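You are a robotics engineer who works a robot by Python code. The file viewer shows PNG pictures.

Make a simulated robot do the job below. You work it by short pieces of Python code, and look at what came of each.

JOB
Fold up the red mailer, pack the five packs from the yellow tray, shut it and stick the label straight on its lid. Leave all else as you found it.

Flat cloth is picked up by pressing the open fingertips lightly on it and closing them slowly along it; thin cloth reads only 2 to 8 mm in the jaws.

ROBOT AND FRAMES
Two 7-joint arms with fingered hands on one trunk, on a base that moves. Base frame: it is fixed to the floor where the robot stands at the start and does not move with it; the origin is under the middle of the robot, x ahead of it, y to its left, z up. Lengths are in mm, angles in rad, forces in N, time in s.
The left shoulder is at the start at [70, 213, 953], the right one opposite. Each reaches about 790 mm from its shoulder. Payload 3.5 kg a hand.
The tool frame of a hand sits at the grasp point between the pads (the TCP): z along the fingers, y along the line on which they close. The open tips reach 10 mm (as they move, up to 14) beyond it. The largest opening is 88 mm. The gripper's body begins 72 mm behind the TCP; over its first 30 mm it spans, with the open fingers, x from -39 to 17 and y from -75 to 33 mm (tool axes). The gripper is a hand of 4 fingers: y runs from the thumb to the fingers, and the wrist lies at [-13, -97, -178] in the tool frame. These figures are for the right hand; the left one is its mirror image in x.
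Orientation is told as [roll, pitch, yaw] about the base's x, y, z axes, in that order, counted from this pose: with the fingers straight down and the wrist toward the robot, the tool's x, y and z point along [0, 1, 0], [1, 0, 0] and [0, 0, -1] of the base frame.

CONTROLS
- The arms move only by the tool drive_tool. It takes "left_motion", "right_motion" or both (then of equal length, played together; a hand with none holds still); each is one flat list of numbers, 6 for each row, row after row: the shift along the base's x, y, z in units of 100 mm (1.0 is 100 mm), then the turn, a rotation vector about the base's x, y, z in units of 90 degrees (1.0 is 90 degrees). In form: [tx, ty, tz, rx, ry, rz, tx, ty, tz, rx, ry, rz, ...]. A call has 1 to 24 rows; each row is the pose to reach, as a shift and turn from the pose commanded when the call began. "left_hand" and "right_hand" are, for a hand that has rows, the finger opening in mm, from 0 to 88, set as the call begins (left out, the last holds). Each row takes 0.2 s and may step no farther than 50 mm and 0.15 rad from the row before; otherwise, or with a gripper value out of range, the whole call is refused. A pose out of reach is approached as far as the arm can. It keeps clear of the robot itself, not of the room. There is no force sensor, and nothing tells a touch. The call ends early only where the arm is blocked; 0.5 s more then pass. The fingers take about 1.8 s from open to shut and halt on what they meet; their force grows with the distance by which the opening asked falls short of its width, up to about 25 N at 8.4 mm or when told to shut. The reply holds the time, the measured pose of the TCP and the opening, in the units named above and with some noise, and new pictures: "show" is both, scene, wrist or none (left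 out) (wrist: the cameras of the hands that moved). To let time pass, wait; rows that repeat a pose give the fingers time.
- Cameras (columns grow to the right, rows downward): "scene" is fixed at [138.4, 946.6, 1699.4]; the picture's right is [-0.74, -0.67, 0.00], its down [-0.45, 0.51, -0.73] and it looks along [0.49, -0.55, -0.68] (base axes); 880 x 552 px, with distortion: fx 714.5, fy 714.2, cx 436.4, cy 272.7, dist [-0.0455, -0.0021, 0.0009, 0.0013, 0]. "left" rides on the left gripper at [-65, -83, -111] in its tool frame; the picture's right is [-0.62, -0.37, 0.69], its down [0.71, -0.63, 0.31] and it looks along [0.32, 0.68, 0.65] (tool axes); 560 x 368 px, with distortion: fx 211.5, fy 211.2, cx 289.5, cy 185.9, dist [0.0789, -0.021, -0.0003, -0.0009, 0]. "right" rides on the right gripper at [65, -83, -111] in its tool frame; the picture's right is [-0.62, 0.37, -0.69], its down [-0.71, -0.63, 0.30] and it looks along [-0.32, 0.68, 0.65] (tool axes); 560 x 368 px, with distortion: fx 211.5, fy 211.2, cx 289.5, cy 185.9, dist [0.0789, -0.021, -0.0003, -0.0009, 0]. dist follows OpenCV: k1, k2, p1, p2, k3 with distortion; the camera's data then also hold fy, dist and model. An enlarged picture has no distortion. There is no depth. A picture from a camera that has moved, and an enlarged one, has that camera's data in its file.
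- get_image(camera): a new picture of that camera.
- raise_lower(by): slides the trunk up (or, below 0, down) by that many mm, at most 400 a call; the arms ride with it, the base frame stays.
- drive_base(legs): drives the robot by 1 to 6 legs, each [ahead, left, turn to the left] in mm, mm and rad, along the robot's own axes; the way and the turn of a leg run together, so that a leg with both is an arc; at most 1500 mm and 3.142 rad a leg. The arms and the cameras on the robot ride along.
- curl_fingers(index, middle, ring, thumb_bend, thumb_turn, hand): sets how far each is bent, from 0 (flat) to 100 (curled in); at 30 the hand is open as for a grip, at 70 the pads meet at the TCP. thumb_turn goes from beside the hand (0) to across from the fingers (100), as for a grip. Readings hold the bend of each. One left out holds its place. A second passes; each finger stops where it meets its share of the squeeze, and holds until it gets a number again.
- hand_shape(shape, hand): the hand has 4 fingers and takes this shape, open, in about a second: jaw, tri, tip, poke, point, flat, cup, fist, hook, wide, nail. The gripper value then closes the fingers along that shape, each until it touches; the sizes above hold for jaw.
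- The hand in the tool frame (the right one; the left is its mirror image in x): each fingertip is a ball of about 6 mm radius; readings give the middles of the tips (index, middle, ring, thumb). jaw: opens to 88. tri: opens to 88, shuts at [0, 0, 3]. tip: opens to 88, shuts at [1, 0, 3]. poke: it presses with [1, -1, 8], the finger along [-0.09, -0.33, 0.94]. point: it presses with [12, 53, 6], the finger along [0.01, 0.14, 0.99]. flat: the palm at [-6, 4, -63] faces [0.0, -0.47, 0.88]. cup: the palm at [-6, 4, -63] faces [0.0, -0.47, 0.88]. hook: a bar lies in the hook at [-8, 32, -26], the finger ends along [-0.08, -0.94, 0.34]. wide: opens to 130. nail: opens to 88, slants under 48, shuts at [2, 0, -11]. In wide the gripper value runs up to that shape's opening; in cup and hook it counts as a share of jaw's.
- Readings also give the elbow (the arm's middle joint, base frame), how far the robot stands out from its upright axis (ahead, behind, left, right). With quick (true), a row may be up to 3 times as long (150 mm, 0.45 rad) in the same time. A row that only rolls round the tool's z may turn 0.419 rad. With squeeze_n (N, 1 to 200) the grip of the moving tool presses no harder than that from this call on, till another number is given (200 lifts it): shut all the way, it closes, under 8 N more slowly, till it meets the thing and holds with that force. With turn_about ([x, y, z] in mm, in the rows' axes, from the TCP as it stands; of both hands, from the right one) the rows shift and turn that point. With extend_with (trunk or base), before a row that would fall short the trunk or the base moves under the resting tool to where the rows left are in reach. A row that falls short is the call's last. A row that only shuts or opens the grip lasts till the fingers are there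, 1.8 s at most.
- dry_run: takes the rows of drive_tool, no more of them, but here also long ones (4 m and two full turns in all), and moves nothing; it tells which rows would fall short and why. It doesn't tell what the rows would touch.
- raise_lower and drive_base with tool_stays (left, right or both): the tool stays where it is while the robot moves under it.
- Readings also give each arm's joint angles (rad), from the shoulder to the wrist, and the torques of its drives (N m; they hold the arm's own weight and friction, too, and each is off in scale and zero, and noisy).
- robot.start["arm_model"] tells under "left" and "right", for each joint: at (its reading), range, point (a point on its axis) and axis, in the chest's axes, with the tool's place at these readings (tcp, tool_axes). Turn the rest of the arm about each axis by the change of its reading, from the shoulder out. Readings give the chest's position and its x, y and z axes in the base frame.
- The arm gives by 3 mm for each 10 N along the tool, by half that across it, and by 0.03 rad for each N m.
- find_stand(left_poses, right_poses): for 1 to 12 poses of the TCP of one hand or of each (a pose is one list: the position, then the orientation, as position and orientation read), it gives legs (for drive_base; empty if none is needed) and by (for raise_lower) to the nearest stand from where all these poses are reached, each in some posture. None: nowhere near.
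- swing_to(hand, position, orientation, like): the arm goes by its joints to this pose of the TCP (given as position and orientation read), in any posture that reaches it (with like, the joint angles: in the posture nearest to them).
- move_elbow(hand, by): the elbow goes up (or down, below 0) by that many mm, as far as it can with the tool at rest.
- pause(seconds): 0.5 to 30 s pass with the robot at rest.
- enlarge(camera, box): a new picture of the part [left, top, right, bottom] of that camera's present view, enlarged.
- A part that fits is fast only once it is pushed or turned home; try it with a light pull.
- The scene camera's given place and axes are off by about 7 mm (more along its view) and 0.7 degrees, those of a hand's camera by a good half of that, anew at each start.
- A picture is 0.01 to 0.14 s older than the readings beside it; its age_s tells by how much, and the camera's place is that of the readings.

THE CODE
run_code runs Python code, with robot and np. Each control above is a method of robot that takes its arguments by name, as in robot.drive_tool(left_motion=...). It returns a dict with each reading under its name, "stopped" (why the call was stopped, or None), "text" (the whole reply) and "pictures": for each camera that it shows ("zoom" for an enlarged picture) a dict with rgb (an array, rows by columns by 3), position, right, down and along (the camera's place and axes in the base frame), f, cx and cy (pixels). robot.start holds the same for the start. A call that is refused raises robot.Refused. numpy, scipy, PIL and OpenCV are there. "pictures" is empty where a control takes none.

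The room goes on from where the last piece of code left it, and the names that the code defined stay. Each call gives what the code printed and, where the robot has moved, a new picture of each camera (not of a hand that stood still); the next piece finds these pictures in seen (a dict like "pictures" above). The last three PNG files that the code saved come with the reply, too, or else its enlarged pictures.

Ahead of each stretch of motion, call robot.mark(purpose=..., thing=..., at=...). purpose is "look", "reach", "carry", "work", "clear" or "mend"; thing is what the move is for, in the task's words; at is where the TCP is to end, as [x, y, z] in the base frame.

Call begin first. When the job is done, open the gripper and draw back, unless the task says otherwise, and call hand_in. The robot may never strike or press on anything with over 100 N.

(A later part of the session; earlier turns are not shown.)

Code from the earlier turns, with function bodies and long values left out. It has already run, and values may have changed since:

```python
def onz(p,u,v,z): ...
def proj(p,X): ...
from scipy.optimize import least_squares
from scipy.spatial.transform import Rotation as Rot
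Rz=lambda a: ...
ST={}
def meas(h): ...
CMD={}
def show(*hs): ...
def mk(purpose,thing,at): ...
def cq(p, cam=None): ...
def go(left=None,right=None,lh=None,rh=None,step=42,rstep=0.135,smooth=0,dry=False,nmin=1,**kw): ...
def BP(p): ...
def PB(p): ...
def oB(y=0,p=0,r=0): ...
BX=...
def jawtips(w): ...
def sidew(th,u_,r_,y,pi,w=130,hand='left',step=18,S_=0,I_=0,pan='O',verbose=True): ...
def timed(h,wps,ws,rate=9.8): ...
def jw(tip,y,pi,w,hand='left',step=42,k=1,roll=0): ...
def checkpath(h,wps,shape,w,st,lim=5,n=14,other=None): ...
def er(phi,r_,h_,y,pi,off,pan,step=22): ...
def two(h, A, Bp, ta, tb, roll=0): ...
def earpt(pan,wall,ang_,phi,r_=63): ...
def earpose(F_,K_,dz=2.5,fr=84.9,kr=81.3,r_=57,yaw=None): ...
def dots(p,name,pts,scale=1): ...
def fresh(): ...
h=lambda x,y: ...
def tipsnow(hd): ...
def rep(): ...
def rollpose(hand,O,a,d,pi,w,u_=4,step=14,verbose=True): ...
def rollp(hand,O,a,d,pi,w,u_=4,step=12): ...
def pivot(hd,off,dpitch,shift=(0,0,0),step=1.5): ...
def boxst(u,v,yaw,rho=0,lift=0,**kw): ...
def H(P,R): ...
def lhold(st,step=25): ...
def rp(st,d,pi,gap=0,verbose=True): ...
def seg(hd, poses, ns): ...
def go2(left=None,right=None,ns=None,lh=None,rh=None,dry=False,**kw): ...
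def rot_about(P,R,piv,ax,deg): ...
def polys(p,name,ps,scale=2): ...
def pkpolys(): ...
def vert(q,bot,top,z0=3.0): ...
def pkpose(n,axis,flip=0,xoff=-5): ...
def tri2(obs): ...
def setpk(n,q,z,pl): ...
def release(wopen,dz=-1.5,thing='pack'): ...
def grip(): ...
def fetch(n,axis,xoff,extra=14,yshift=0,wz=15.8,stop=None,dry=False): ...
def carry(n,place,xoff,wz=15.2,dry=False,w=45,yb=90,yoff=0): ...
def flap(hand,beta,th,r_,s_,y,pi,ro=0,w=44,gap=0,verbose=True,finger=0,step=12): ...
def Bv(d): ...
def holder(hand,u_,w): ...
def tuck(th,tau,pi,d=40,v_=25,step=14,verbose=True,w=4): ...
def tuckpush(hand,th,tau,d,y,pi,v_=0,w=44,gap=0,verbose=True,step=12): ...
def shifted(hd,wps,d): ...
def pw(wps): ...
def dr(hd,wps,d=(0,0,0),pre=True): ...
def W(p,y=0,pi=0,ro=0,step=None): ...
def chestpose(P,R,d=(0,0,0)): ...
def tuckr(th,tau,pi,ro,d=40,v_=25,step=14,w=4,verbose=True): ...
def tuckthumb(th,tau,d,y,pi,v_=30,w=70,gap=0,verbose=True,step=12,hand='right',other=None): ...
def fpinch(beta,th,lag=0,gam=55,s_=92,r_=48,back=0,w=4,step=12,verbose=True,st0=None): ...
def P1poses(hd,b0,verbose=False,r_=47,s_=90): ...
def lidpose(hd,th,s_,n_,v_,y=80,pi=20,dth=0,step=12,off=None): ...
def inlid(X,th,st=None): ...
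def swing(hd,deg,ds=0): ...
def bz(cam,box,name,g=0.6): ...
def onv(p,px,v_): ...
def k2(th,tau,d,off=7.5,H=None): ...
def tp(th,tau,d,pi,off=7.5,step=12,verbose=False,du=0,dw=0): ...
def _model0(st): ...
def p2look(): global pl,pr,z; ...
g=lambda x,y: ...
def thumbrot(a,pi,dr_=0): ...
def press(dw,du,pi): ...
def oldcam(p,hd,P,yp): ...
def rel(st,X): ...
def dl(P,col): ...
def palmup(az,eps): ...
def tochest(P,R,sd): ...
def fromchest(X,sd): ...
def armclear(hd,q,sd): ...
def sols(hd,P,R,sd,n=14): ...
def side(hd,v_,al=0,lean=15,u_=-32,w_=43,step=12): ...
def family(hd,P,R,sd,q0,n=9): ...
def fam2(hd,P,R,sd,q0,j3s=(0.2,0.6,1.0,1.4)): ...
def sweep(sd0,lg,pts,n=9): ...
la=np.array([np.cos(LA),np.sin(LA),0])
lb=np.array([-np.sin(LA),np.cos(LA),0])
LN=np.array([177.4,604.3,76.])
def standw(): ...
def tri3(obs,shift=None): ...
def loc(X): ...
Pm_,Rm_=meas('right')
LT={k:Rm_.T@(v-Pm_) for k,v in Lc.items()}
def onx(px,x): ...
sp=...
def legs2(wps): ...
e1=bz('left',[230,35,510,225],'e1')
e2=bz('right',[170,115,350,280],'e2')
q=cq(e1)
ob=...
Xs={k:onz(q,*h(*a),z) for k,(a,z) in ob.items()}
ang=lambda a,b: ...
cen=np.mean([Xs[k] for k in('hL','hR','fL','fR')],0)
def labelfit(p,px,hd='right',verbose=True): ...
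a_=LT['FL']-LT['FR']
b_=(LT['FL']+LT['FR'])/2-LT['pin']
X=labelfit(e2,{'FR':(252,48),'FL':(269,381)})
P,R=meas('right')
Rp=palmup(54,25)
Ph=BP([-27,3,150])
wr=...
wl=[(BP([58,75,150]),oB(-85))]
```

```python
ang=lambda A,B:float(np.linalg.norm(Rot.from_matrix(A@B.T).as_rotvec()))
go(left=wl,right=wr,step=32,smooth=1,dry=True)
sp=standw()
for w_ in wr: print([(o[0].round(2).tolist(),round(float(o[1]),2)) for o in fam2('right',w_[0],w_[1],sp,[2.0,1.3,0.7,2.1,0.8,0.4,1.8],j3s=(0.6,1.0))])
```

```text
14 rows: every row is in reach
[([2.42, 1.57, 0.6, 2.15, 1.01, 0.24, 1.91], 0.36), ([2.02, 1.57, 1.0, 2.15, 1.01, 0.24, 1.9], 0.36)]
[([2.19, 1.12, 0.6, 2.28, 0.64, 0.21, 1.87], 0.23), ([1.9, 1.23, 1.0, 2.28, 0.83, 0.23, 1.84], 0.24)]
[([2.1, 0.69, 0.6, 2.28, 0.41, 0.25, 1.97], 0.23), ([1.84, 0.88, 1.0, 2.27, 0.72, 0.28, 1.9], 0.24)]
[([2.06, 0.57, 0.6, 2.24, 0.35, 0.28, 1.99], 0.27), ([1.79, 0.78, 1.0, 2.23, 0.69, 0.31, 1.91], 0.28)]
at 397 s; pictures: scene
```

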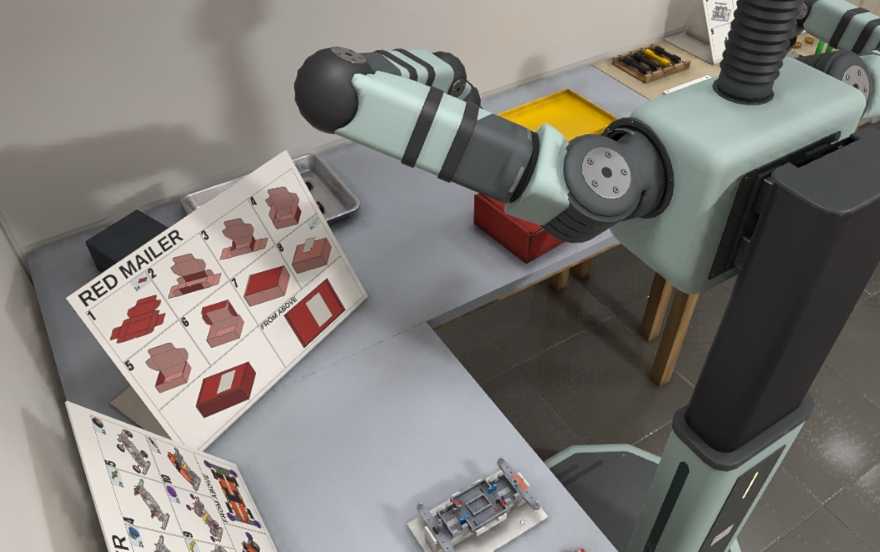

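```python
Ph=BP([-27,3,153]); wr[-1]=(Ph,Rp); wr[-2]=(Ph+[0,-25,10],palmup(52,25))
mk('carry','label',Ph)
go(left=wl,right=wr,step=32,smooth=1)
show()
f1=bz('right',[100,30,420,330],'f1')
f2=bz('left',[200,30,520,300],'f2')
```

```text
left P [ -0.7 -23.1 148.9] ypr [-78.9  -0.3  -0.1] err [-0.7  0.7 -1.1] rot [ 0.3  0.2 -0. ] w 23.6 elbow [-156.3  267.8  489.8]
   tips [[-2.2, -42.0, 145.0], [10.9, -39.3, 146.0], [25.0, -36.5, 148.3], [-4.6, -4.9, 146.6]] tq [12.46, 0.64, 5.36, -2.1, -0.59, -0.04, -0.01]
right P [ -79.5 -104.1  150.2] ypr [-126.5  -64.9   -0.2] err [-2.7  0.4 -2.8] rot [-0.   0.1 -0.3] w 0.0 elbow [-202.9 -398.3  520.2]
   tips [[-75.7, -106.9, 144.8], [-84.9, -97.7, 147.6], [-97.7, -89.4, 153.2], [-77.0, -100.8, 152.8]] tq [12.03, -2.54, 4.37, -0.94, -0.63, 0.22, 0.06]
at 401 s; pictures: scene, right, left, f1.png, f2.png
```

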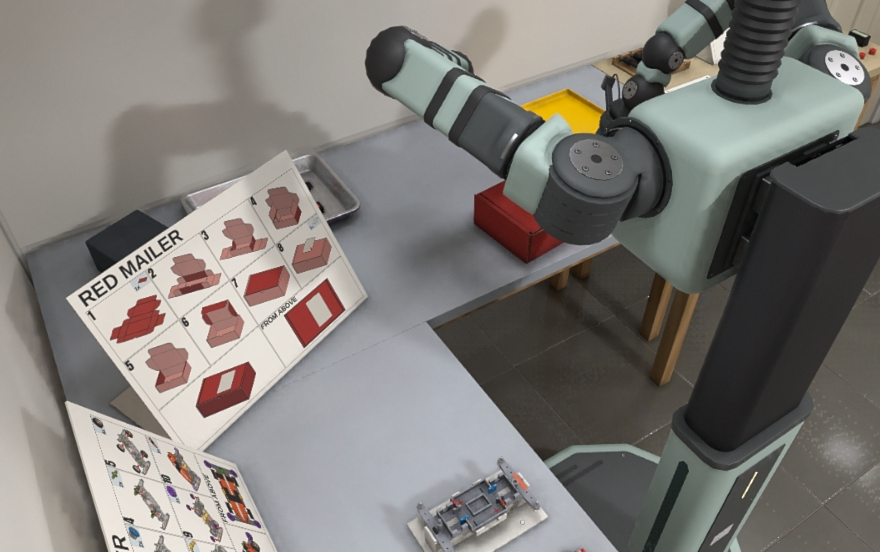

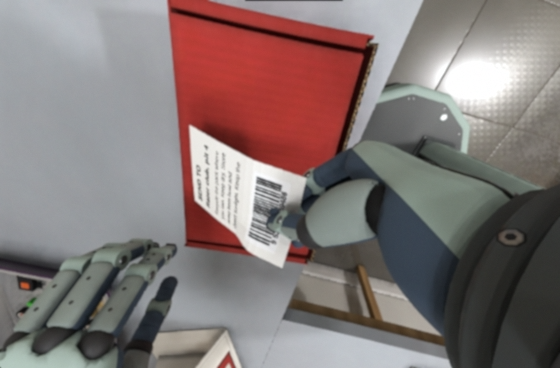

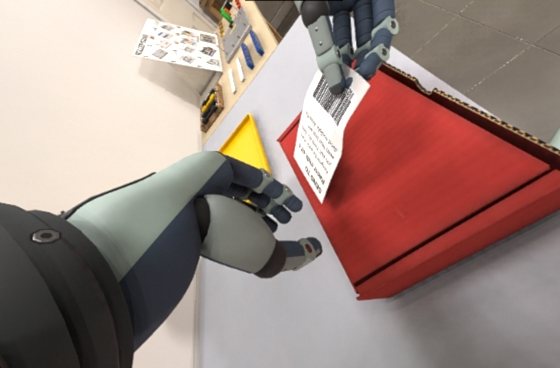

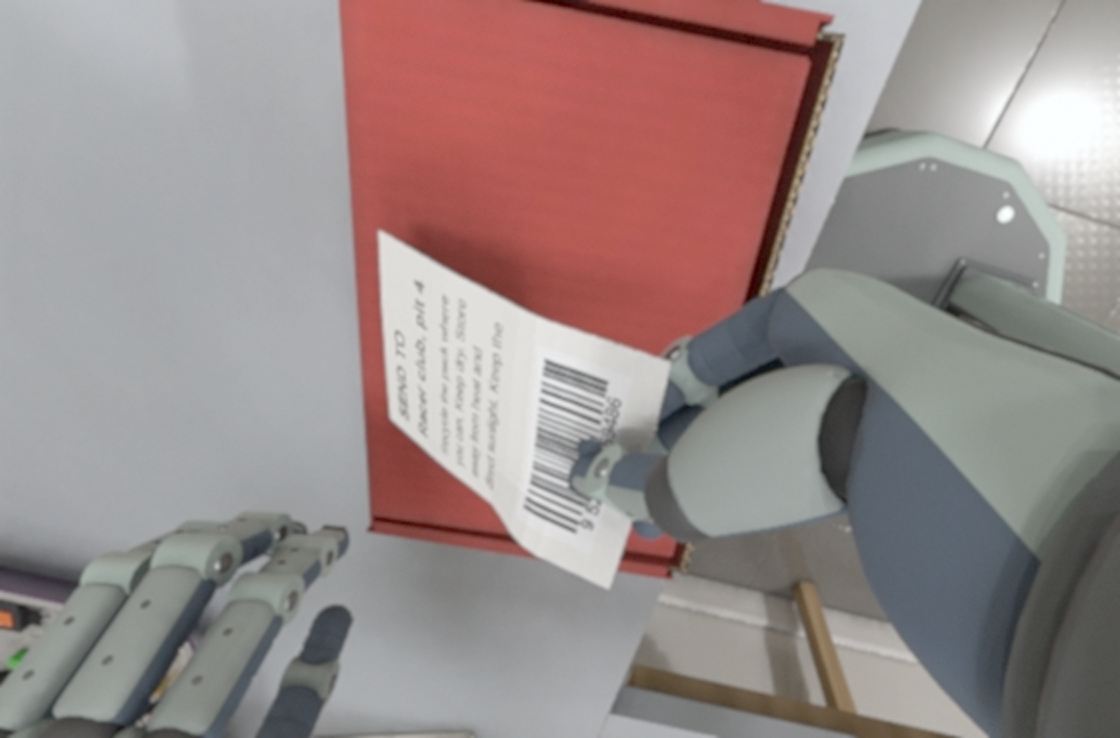

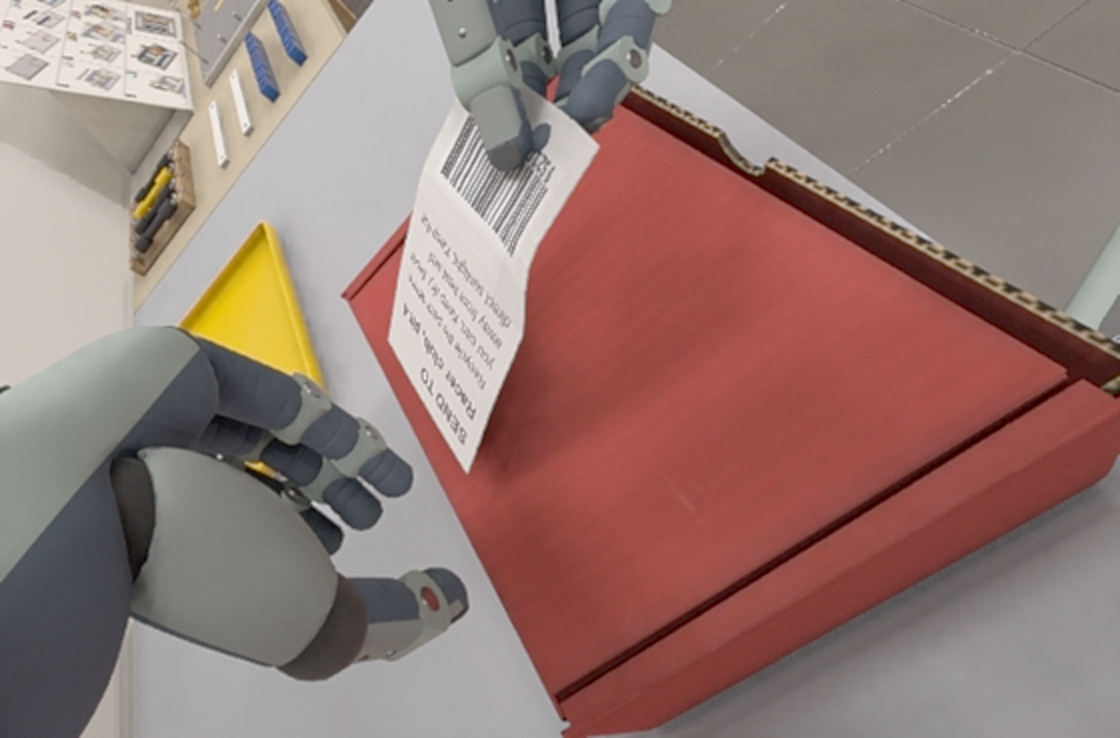

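```python
f3=bz('right',[150,0,400,165],'f3')
from scipy.optimize import least_squares
def camfix(p,pts,lines=()):
    # shift/turn the camera so that known lid points (box frame) fit
    q0_=cq(p)
    def mkq(x):
        q=dict(q0_); R=Rot.from_rotvec(x[3:]).as_matrix(); q['position']=q0_['position']+x[:3]
        for k in('right','down','along'): q[k]=R@q0_[k]
        return q
    def f(x):
        q=mkq(x); r=[]
        for b,px in pts: r+=list(proj(q,BP(b))[0]-h(*px))
        for a,b,px in lines:
            A,B_=proj(q,[BP(a),BP(b)]); d=(B_-A)/np.linalg.norm(B_-A); e=np.array(h(*px))-A; r.append(d[0]*e[1]-d[1]*e[0])
        return np.r_[r,x[:3]/6,x[3:]/0.008]
    s=least_squares(f,np.zeros(6)); print(p['cam'],s.x[:3].round(1),np.degrees(s.x[3:]).round(2),'res',s.fun[:-6].round(1).tolist()); return mkq(s.x)
def triq(obs):
    A=np.zeros((3,3));b=np.zeros(3);rays=[]
    for q,px in obs:
        o=q['position']; d=onz(q,*h(*px),o[2]-100)-o; d/=np.linalg.norm(d); M=np.eye(3)-np.outer(d,d); A+=M; b+=M@o; rays.append((M,o))
    X=np.linalg.solve(A,b); return X,[round(float(np.linalg.norm(M@(X-o))),1) for M,o in rays]
hL,hR,fL,fR=(74,110,78),(74,-110,78),(-74,110,74.5),(-74,-110,74.5)
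for nm,p,ob in (('R',f1,{'fR':((810,57),74.5),'hL':((373,519),78),'h0':((341,0),78),'r0':((520,0),76.5),'l1':((520,543),76)}),('L',f2,{'hL':((556,695),78),'fL':((1069,376),74.5),'hR':((349,301),78),'f0':((620,106),74.5)})):
    print(nm,{k:PB(onz(cq(p),*h(*a),z)).round(1).tolist() for k,(a,z) in ob.items()})
qR=camfix(f1,[(fR,(810,57)),(hL,(373,519))],[(hL,hR,(341,0)),(hR,fR,(520,0)),(hL,fL,(520,543))])
qL_=camfix(f2,[(hL,(556,695)),(fL,(1069,376)),(hR,(349,301))],[(fL,fR,(620,106))])
for k,a,b in (('FR',(379,229),(389,341)),('FL',(389,417),(468,472)),('NL',(610,588),(599,147))):
    X,e=triq([(qR,a),(qL_,b)]); print(k,PB(X).round(1),e,'raw',PB(triq([(cq(f1),a),(cq(f2),b)])[0]).round(1))
print('TCP',PB(meas('right')[0]))
```

```text
R {'fR': [-73.4, -111.2, 74.5], 'hL': [73.7, 107.6, 78.0], 'h0': [74.2, -102.0, 78.0], 'r0': [19.2, -111.1, 76.5], 'l1': [2.3, 110.1, 76.0]}
L {'hL': [73.5, 109.8, 78.0], 'fL': [-70.8, 109.4, 74.5], 'hR': [75.3, -108.8, 78.0], 'f0': [-71.1, -61.0, 74.5]}
right [-1.   1.1  0.3] [-0.  -0.1 -0.1] res [0.2, 0.1, -0.3, 0.7, 0.0, -0.1, 0.9]
left [-1.5  0.   4.5] [ 0.4  0.1 -0.1] res [-0.6, -0.0, 0.2, -0.2, 0.5, 0.3, 0.2]
FR [ 55.1 -37.8 100.1] [0.5, 0.5] raw [ 56.7 -38.2  97.6]
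FL [55.7 37.4 95.3] [0.2, 0.2] raw [56.8 37.4 93.4]
NL [-38.5  39.8 161.4] [0.0, 0.0] raw [-37.3  40.6 159.2]
TCP [-29.6   3.7 150.2]
at 401 s; pictures: f3.png
```

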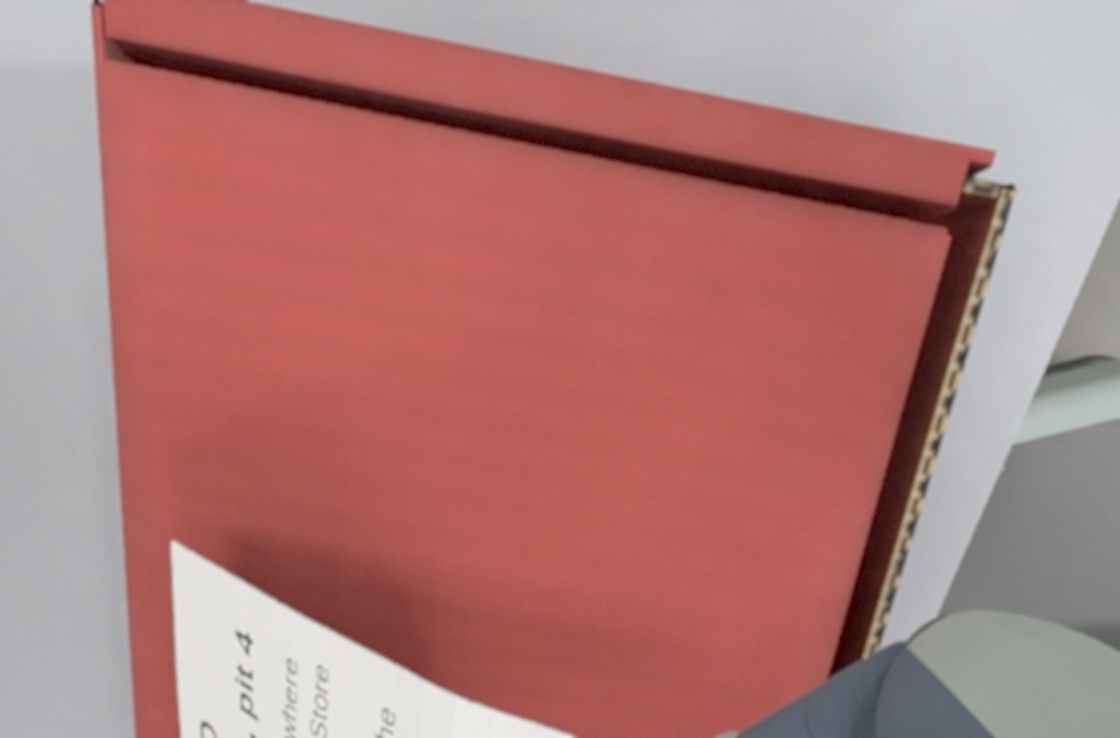

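```python
dR=Rot.from_rotvec(Bv([1,0,0])*np.radians(3.3)).as_matrix()
Rp2=Rz(np.radians(0.4))@dR@Rp
e_=np.array([-1.5,0.3,-0.5])
wr=[(BP([-28,0.3,134])-e_,Rp2),(BP([-32,0.3,118])-e_,Rp2),(BP([-37,0.3,104])-e_,Rp2)]
wl=[(BP([46,42,138]),oB(-85)),(BP([37,12,122]),oB(-85)),(BP([33,0,104]),oB(-85))]
assert go2(left=wl,right=wr,ns=[3,3,3],dry=True)
mk('carry','label',wr[-1][0])
go2(left=wl,right=wr,ns=[3,3,3])
show()
g1=bz('right',[130,60,390,300],'g1')
g2=bz('left',[220,40,480,290],'g2')
print(PB(meas('right')[0]),PB(meas('left')[0]))
```

```text
9 rows: every row is in reach
left P [-15.1 -99.4 104.5] ypr [-78.9  -0.3  -0.1] err [1.8 1.7 0.5] rot [ 0.3  0.2 -0. ] w 23.6 elbow [-141.8  208.3  453.3]
   tips [[-16.6, -118.3, 100.6], [-3.5, -115.6, 101.6], [10.6, -112.8, 103.9], [-19.1, -81.2, 102.2]] tq [13.22, 0.64, 5.44, -1.61, -0.58, 0.01, 0.04]
right P [ -86.3 -108.3  102.1] ypr [-131.1  -67.4   -5.8] err [-1.3  0.2 -2.4] rot [ 0.1 -0.  -0.2] w 0.0 elbow [-200.7 -405.7  469.3]
   tips [[-82.8, -111.3, 97.8], [-91.7, -101.8, 99.9], [-104.6, -94.1, 106.0], [-83.7, -105.1, 104.9]] tq [12.74, -2.26, 4.32, 0.33, -0.68, 0.17, 0.09]
[-36.8   0.2 102.1] [ 35.    1.5 104.5]
at 404 s; pictures: scene, right, left, g1.png, g2.png
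```

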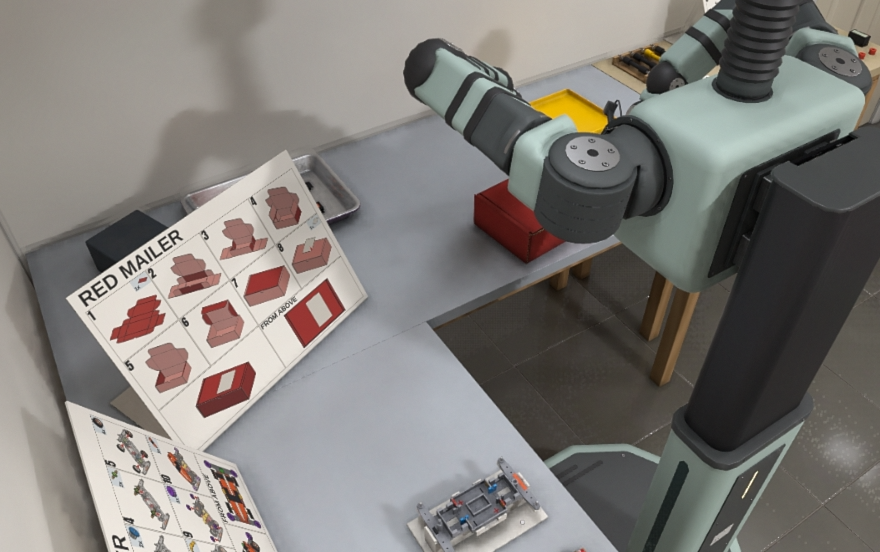

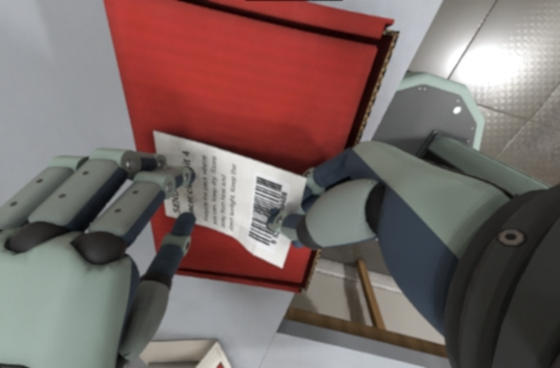

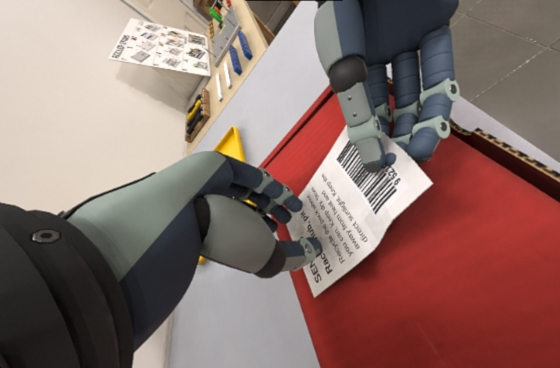

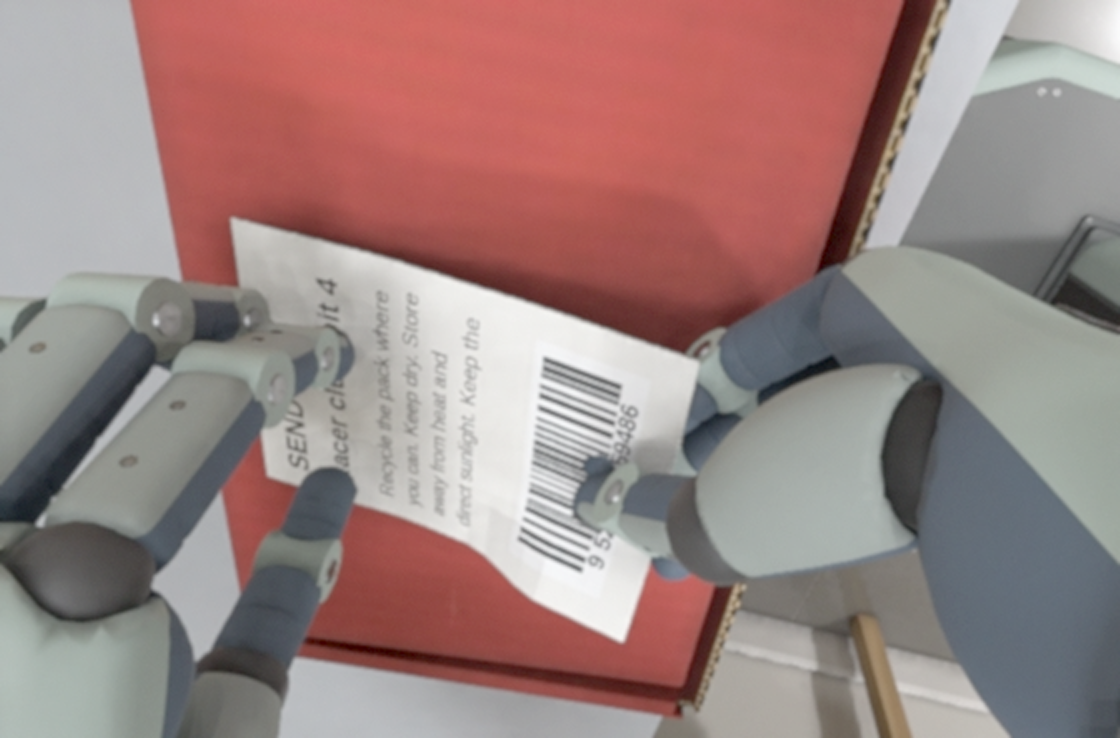

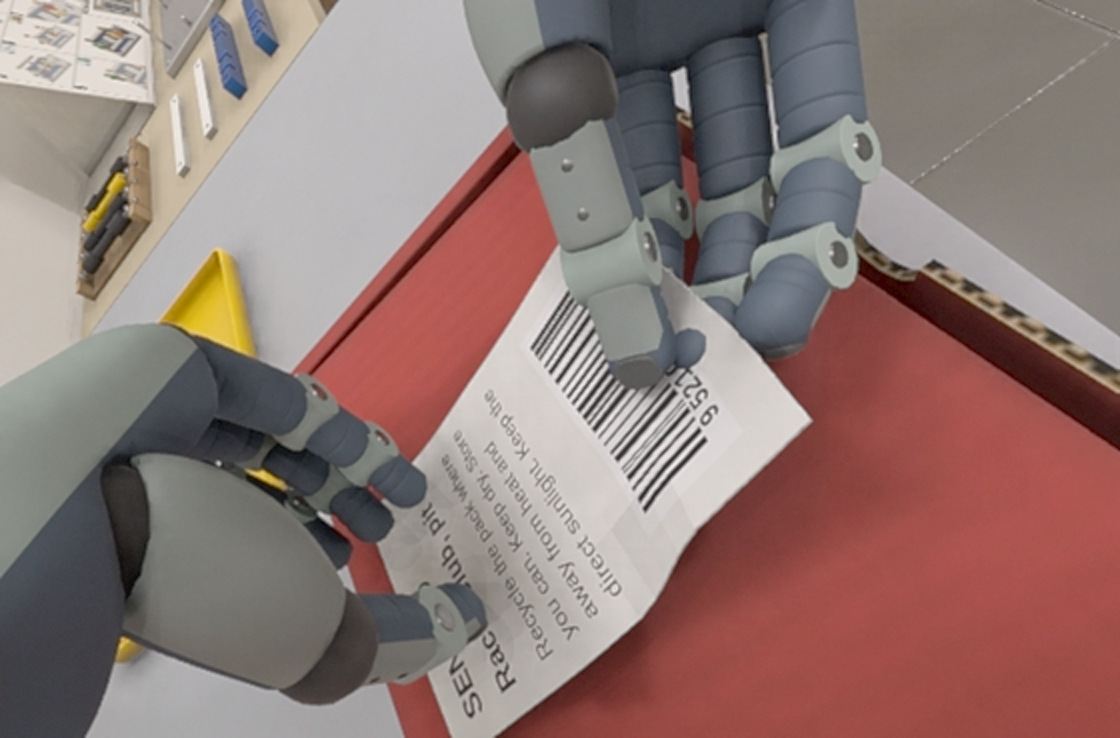

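```python
g3=bz('left',[260,200,420,340],'g3')
qR=cq(g1)
print('hinge edge',[PB(onz(qR,*h(*a),78)).round(1).tolist() for a in ((131,0),(183,278),(240,590))])
print('front edge',[PB(onz(qR,*h(*a),74.5)).round(1).tolist() for a in ((904,0),(822,265),(680,702))])
print('left edge',[PB(onz(qR,*h(*a),z)).round(1).tolist() for a,z in (((305,638),77),((680,702),74.5))])
for k,a in (('FR',(231,216)),('FL',(267,478))): print(k,PB(onz(qR,*h(*a),77.8)).round(1))
X,e=triq([(qR,(624,642)),(cq(g2),(812,422))]); print('NL',PB(X).round(1),e)
for a,b in (((532,600),(697,530)),((475,547),(643,618))):
    X,e=triq([(qR,a),(cq(g2),b)]); print('L',PB(X).round(1),e)
print('NR',[PB(onz(qR,*h(699,362),z)).round(1).tolist() for z in (102,105,108)])
```

```text
hinge edge [[74.9, -79.4, 78.0], [74.7, -20.5, 78.0], [74.7, 87.0, 78.0]]
front edge [[-74.3, -105.7, 74.5], [-74.9, -51.8, 74.5], [-74.5, 112.3, 74.5]]
left edge [[56.0, 106.9, 77.0], [-74.5, 112.3, 74.5]]
FR [ 60.9 -38.4  77.8]
FL [61.  38.3 77.8]
NL [-44.6  36.1 115.5] [1.1, 1.1]
L [-20.9  36.3 107.5] [0.6, 0.6]
L [-1.3 38.  91.5] [1.5, 1.5]
NR [[-49.0, -35.2, 102.0], [-48.6, -36.7, 105.0], [-48.2, -38.2, 108.0]]
at 404 s; pictures: g3.png
```

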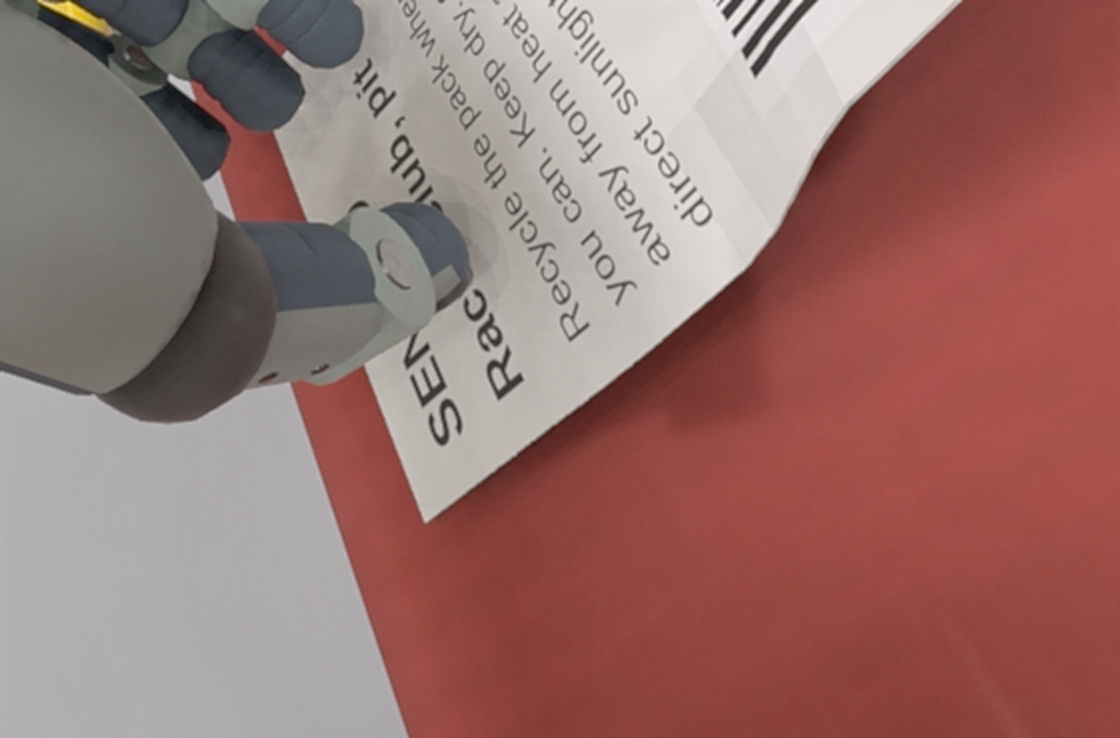

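```python
Pr=CMD['right'][0]+Bv([-2.5,0,-1])
wl=[(BP([33,-1,95]),oB(-85)),(BP([33,-1,81.5]),oB(-85)),(BP([33,-1,81.5]),oB(-85))]
mk('work','label',wl[-1][0])
go2(left=wl,right=[(Pr,Rp2)]*3,ns=[2,3,1])
show()
g1=bz('right',[130,60,390,300],'g1')
g2=bz('left',[220,80,480,330],'g2')
print(PB(meas('right')[0]),PB(meas('left')[0]))
```

```text
left P [ -16.5 -102.7   85.8] ypr [-78.8  -0.1   0.1] err [ 0.3 -0.6  4.3] rot [ 0.1 -0.1  0.1] w 26.2 elbow [-142.9  198.7  442.6]
   tips [[-18.7, -120.8, 82.3], [-4.4, -117.2, 82.5], [9.2, -116.0, 85.3], [-20.5, -84.5, 83.4]] tq [10.35, -0.3, 2.38, -1.45, 0.06, 0.07, -0.03]
right P [ -88.6 -109.3  101.7] ypr [-131.   -67.4   -5.8] err [-1.1 -0.5 -1.8] rot [ 0.1 -0.  -0.1] w 0.0 elbow [-198.3 -409.4  472. ]
   tips [[-84.7, -110.9, 96.3], [-94.0, -103.1, 99.3], [-106.9, -95.1, 105.6], [-86.0, -106.2, 104.5]] tq [12.57, -2.28, 4.39, 0.14, -0.71, 0.16, 0.09]
[-39.2  -0.6 101.7] [33.2 -1.6 85.8]
at 405 s; pictures: scene, left, g1.png, g2.png
```

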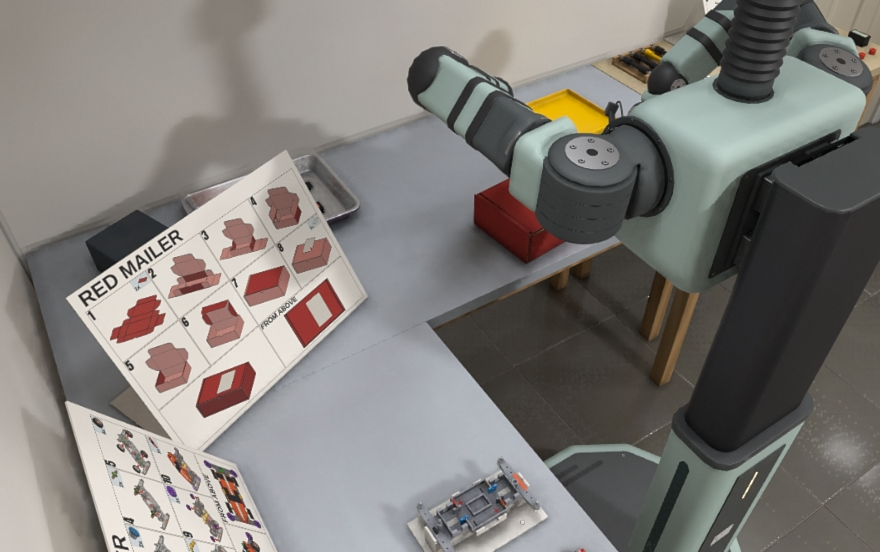

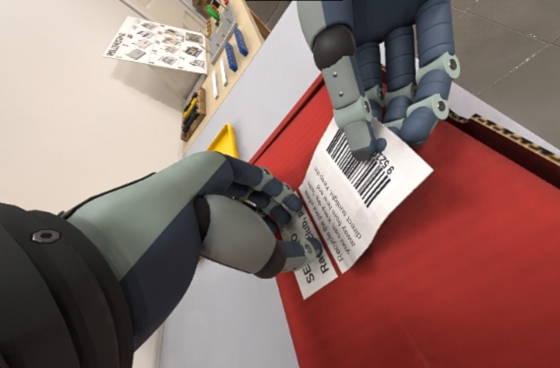

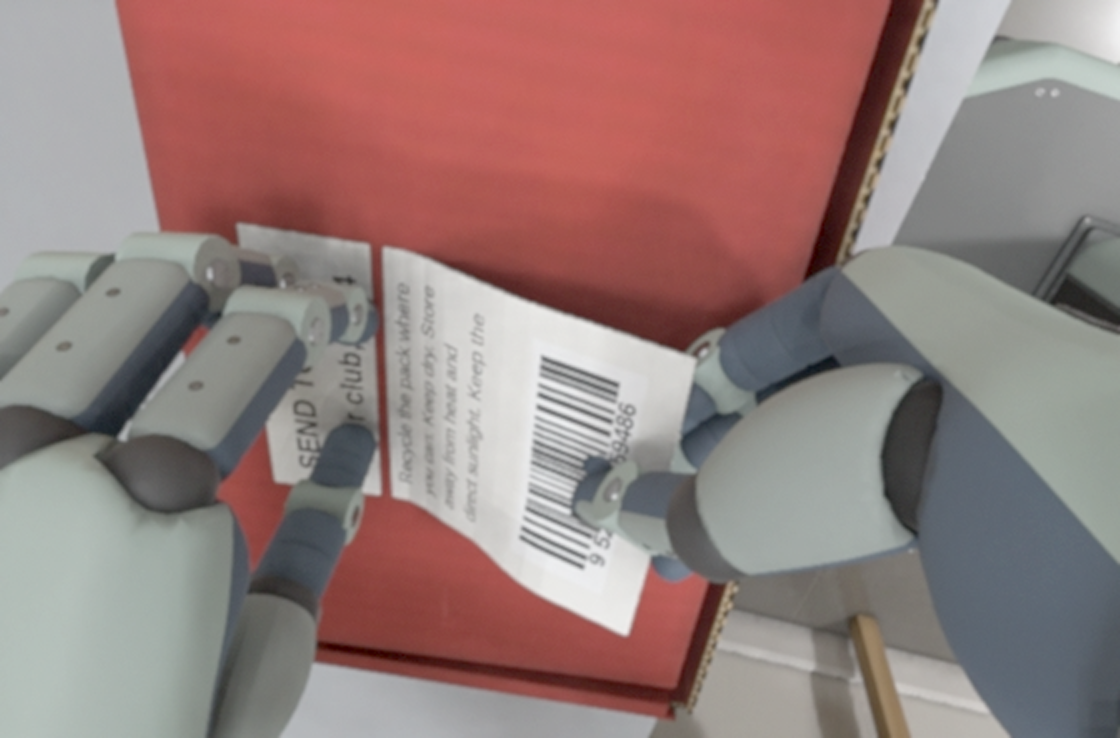

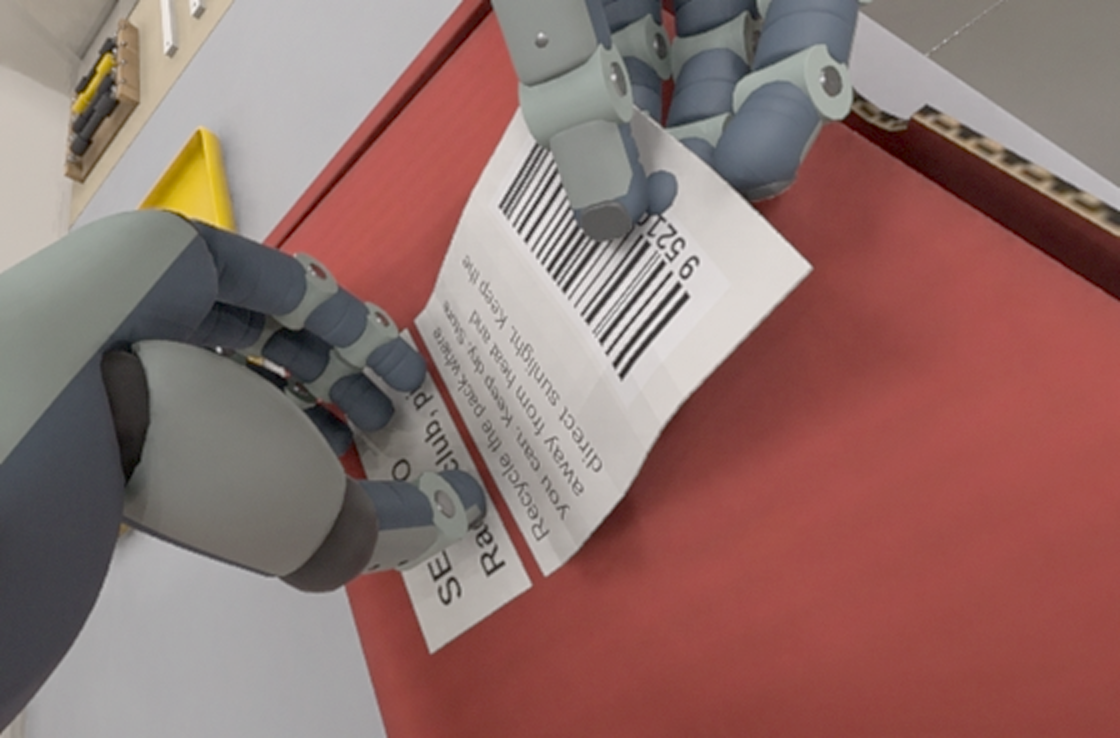

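```python
P1=CMD['right'][0]
wr=[(P1+Bv([0,0,4]),Rp2),(P1+Bv([-4,-1,6]),Rp2),(P1+Bv([-42,-14,9]),Rp2)]
assert go2(right=wr,ns=[2,1,4],dry=True)
mk('clear','label',wr[-1][0])
go2(right=wr,ns=[2,1,4],rh=18)
show()
g1=bz('right',[70,60,350,300],'g1')
g2=bz('left',[220,80,500,330],'g2')
```

```text
7 rows: every row is in reach
left P [ -17.  -101.8   87.7] ypr [-78.8  -0.2   0. ] err [-0.2  0.3  6.2] rot [0.2 0.  0.1] w 25.1 elbow [-142.9  198.7  442.6]
   tips [[-19.1, -120.3, 85.3], [-4.6, -118.5, 84.7], [8.7, -115.1, 87.1], [-21.3, -81.7, 84.9]] tq [10.43, 0.22, 1.82, -1.95, 0.25, 0.81, -0.15]
right P [-129.2 -126.7  111.3] ypr [-131.   -67.4   -5.7] err [-1.4  0.5 -1.2] rot [ 0.  -0.1 -0.2] w 18.7 elbow [-224.8 -437.5  472.7]
   tips [[-127.6, -131.5, 96.3], [-138.4, -123.3, 97.0], [-151.5, -117.5, 97.5], [-123.8, -120.0, 124.5]] tq [10.74, -2.6, 3.86, 0.77, -0.72, 0.12, 0.09]
at 408 s; pictures: scene, right, g1.png, g2.png
```

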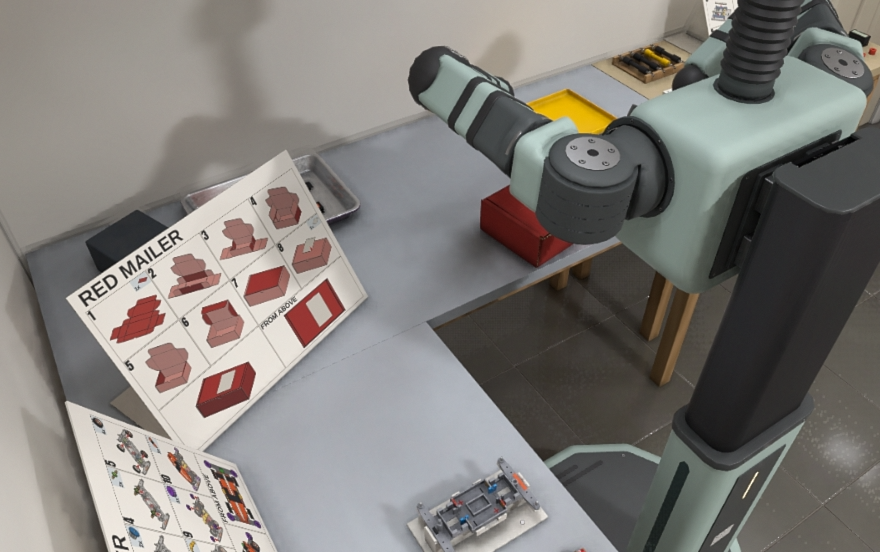

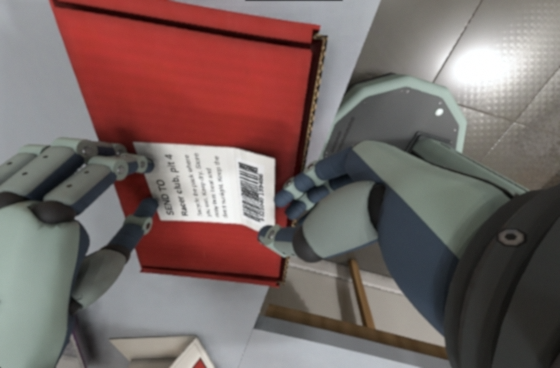

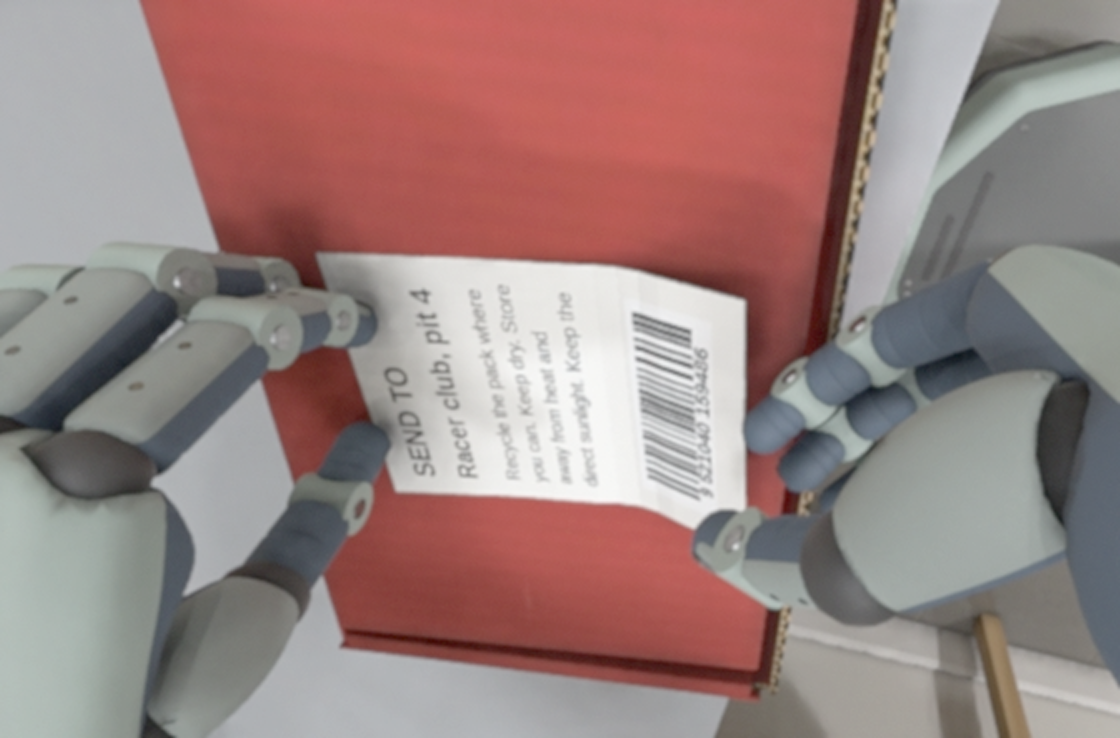

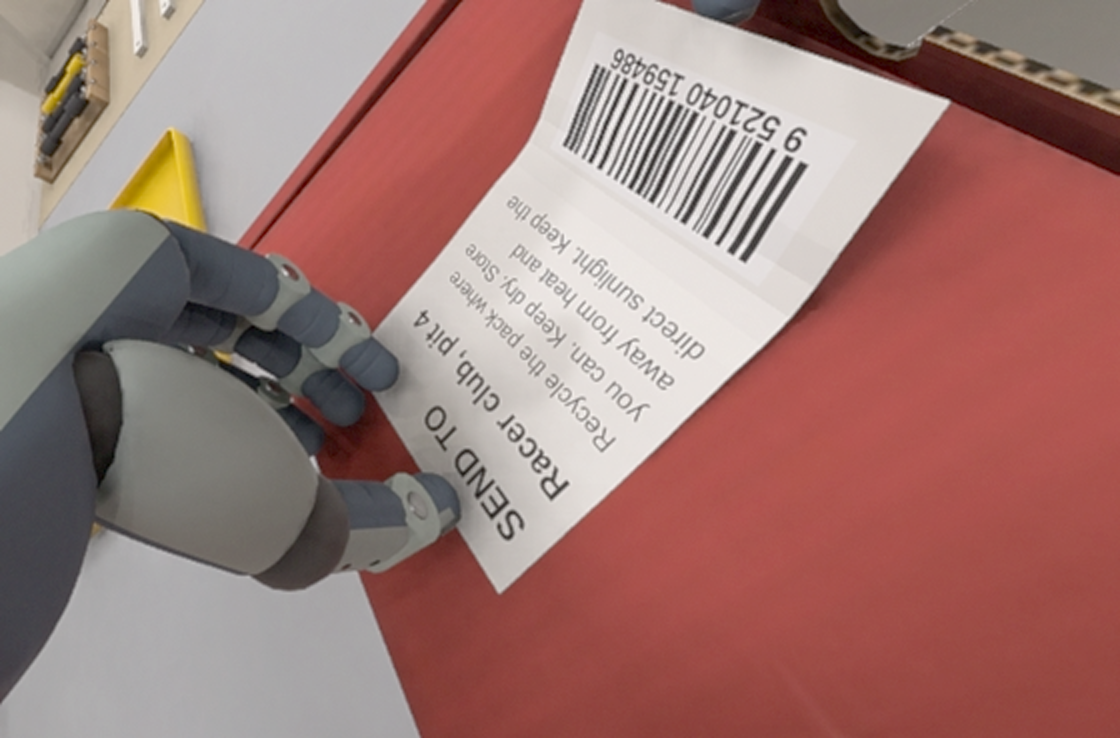

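```python
k1=bz('right',[30,0,350,300],'k1')
k2=bz('left',[240,20,560,260],'k2')
k3=bz('scene',[460,170,600,280],'k3',g=0.8)
print(ST['right_fingertips'],ST['left_fingertips'])
```

```text
[[4.7, 14.8, 2.9], [-8.9, 14.5, 3.2], [-23.0, 15.7, 0.5], [0.0, -15.5, 2.9]] [[-5.7, 17.8, 2.3], [8.9, 18.8, 2.9], [22.6, 18.1, 0.5], [-0.3, -20.5, 2.9]]
at 408 s; pictures: k1.png, k2.png, k3.png
```

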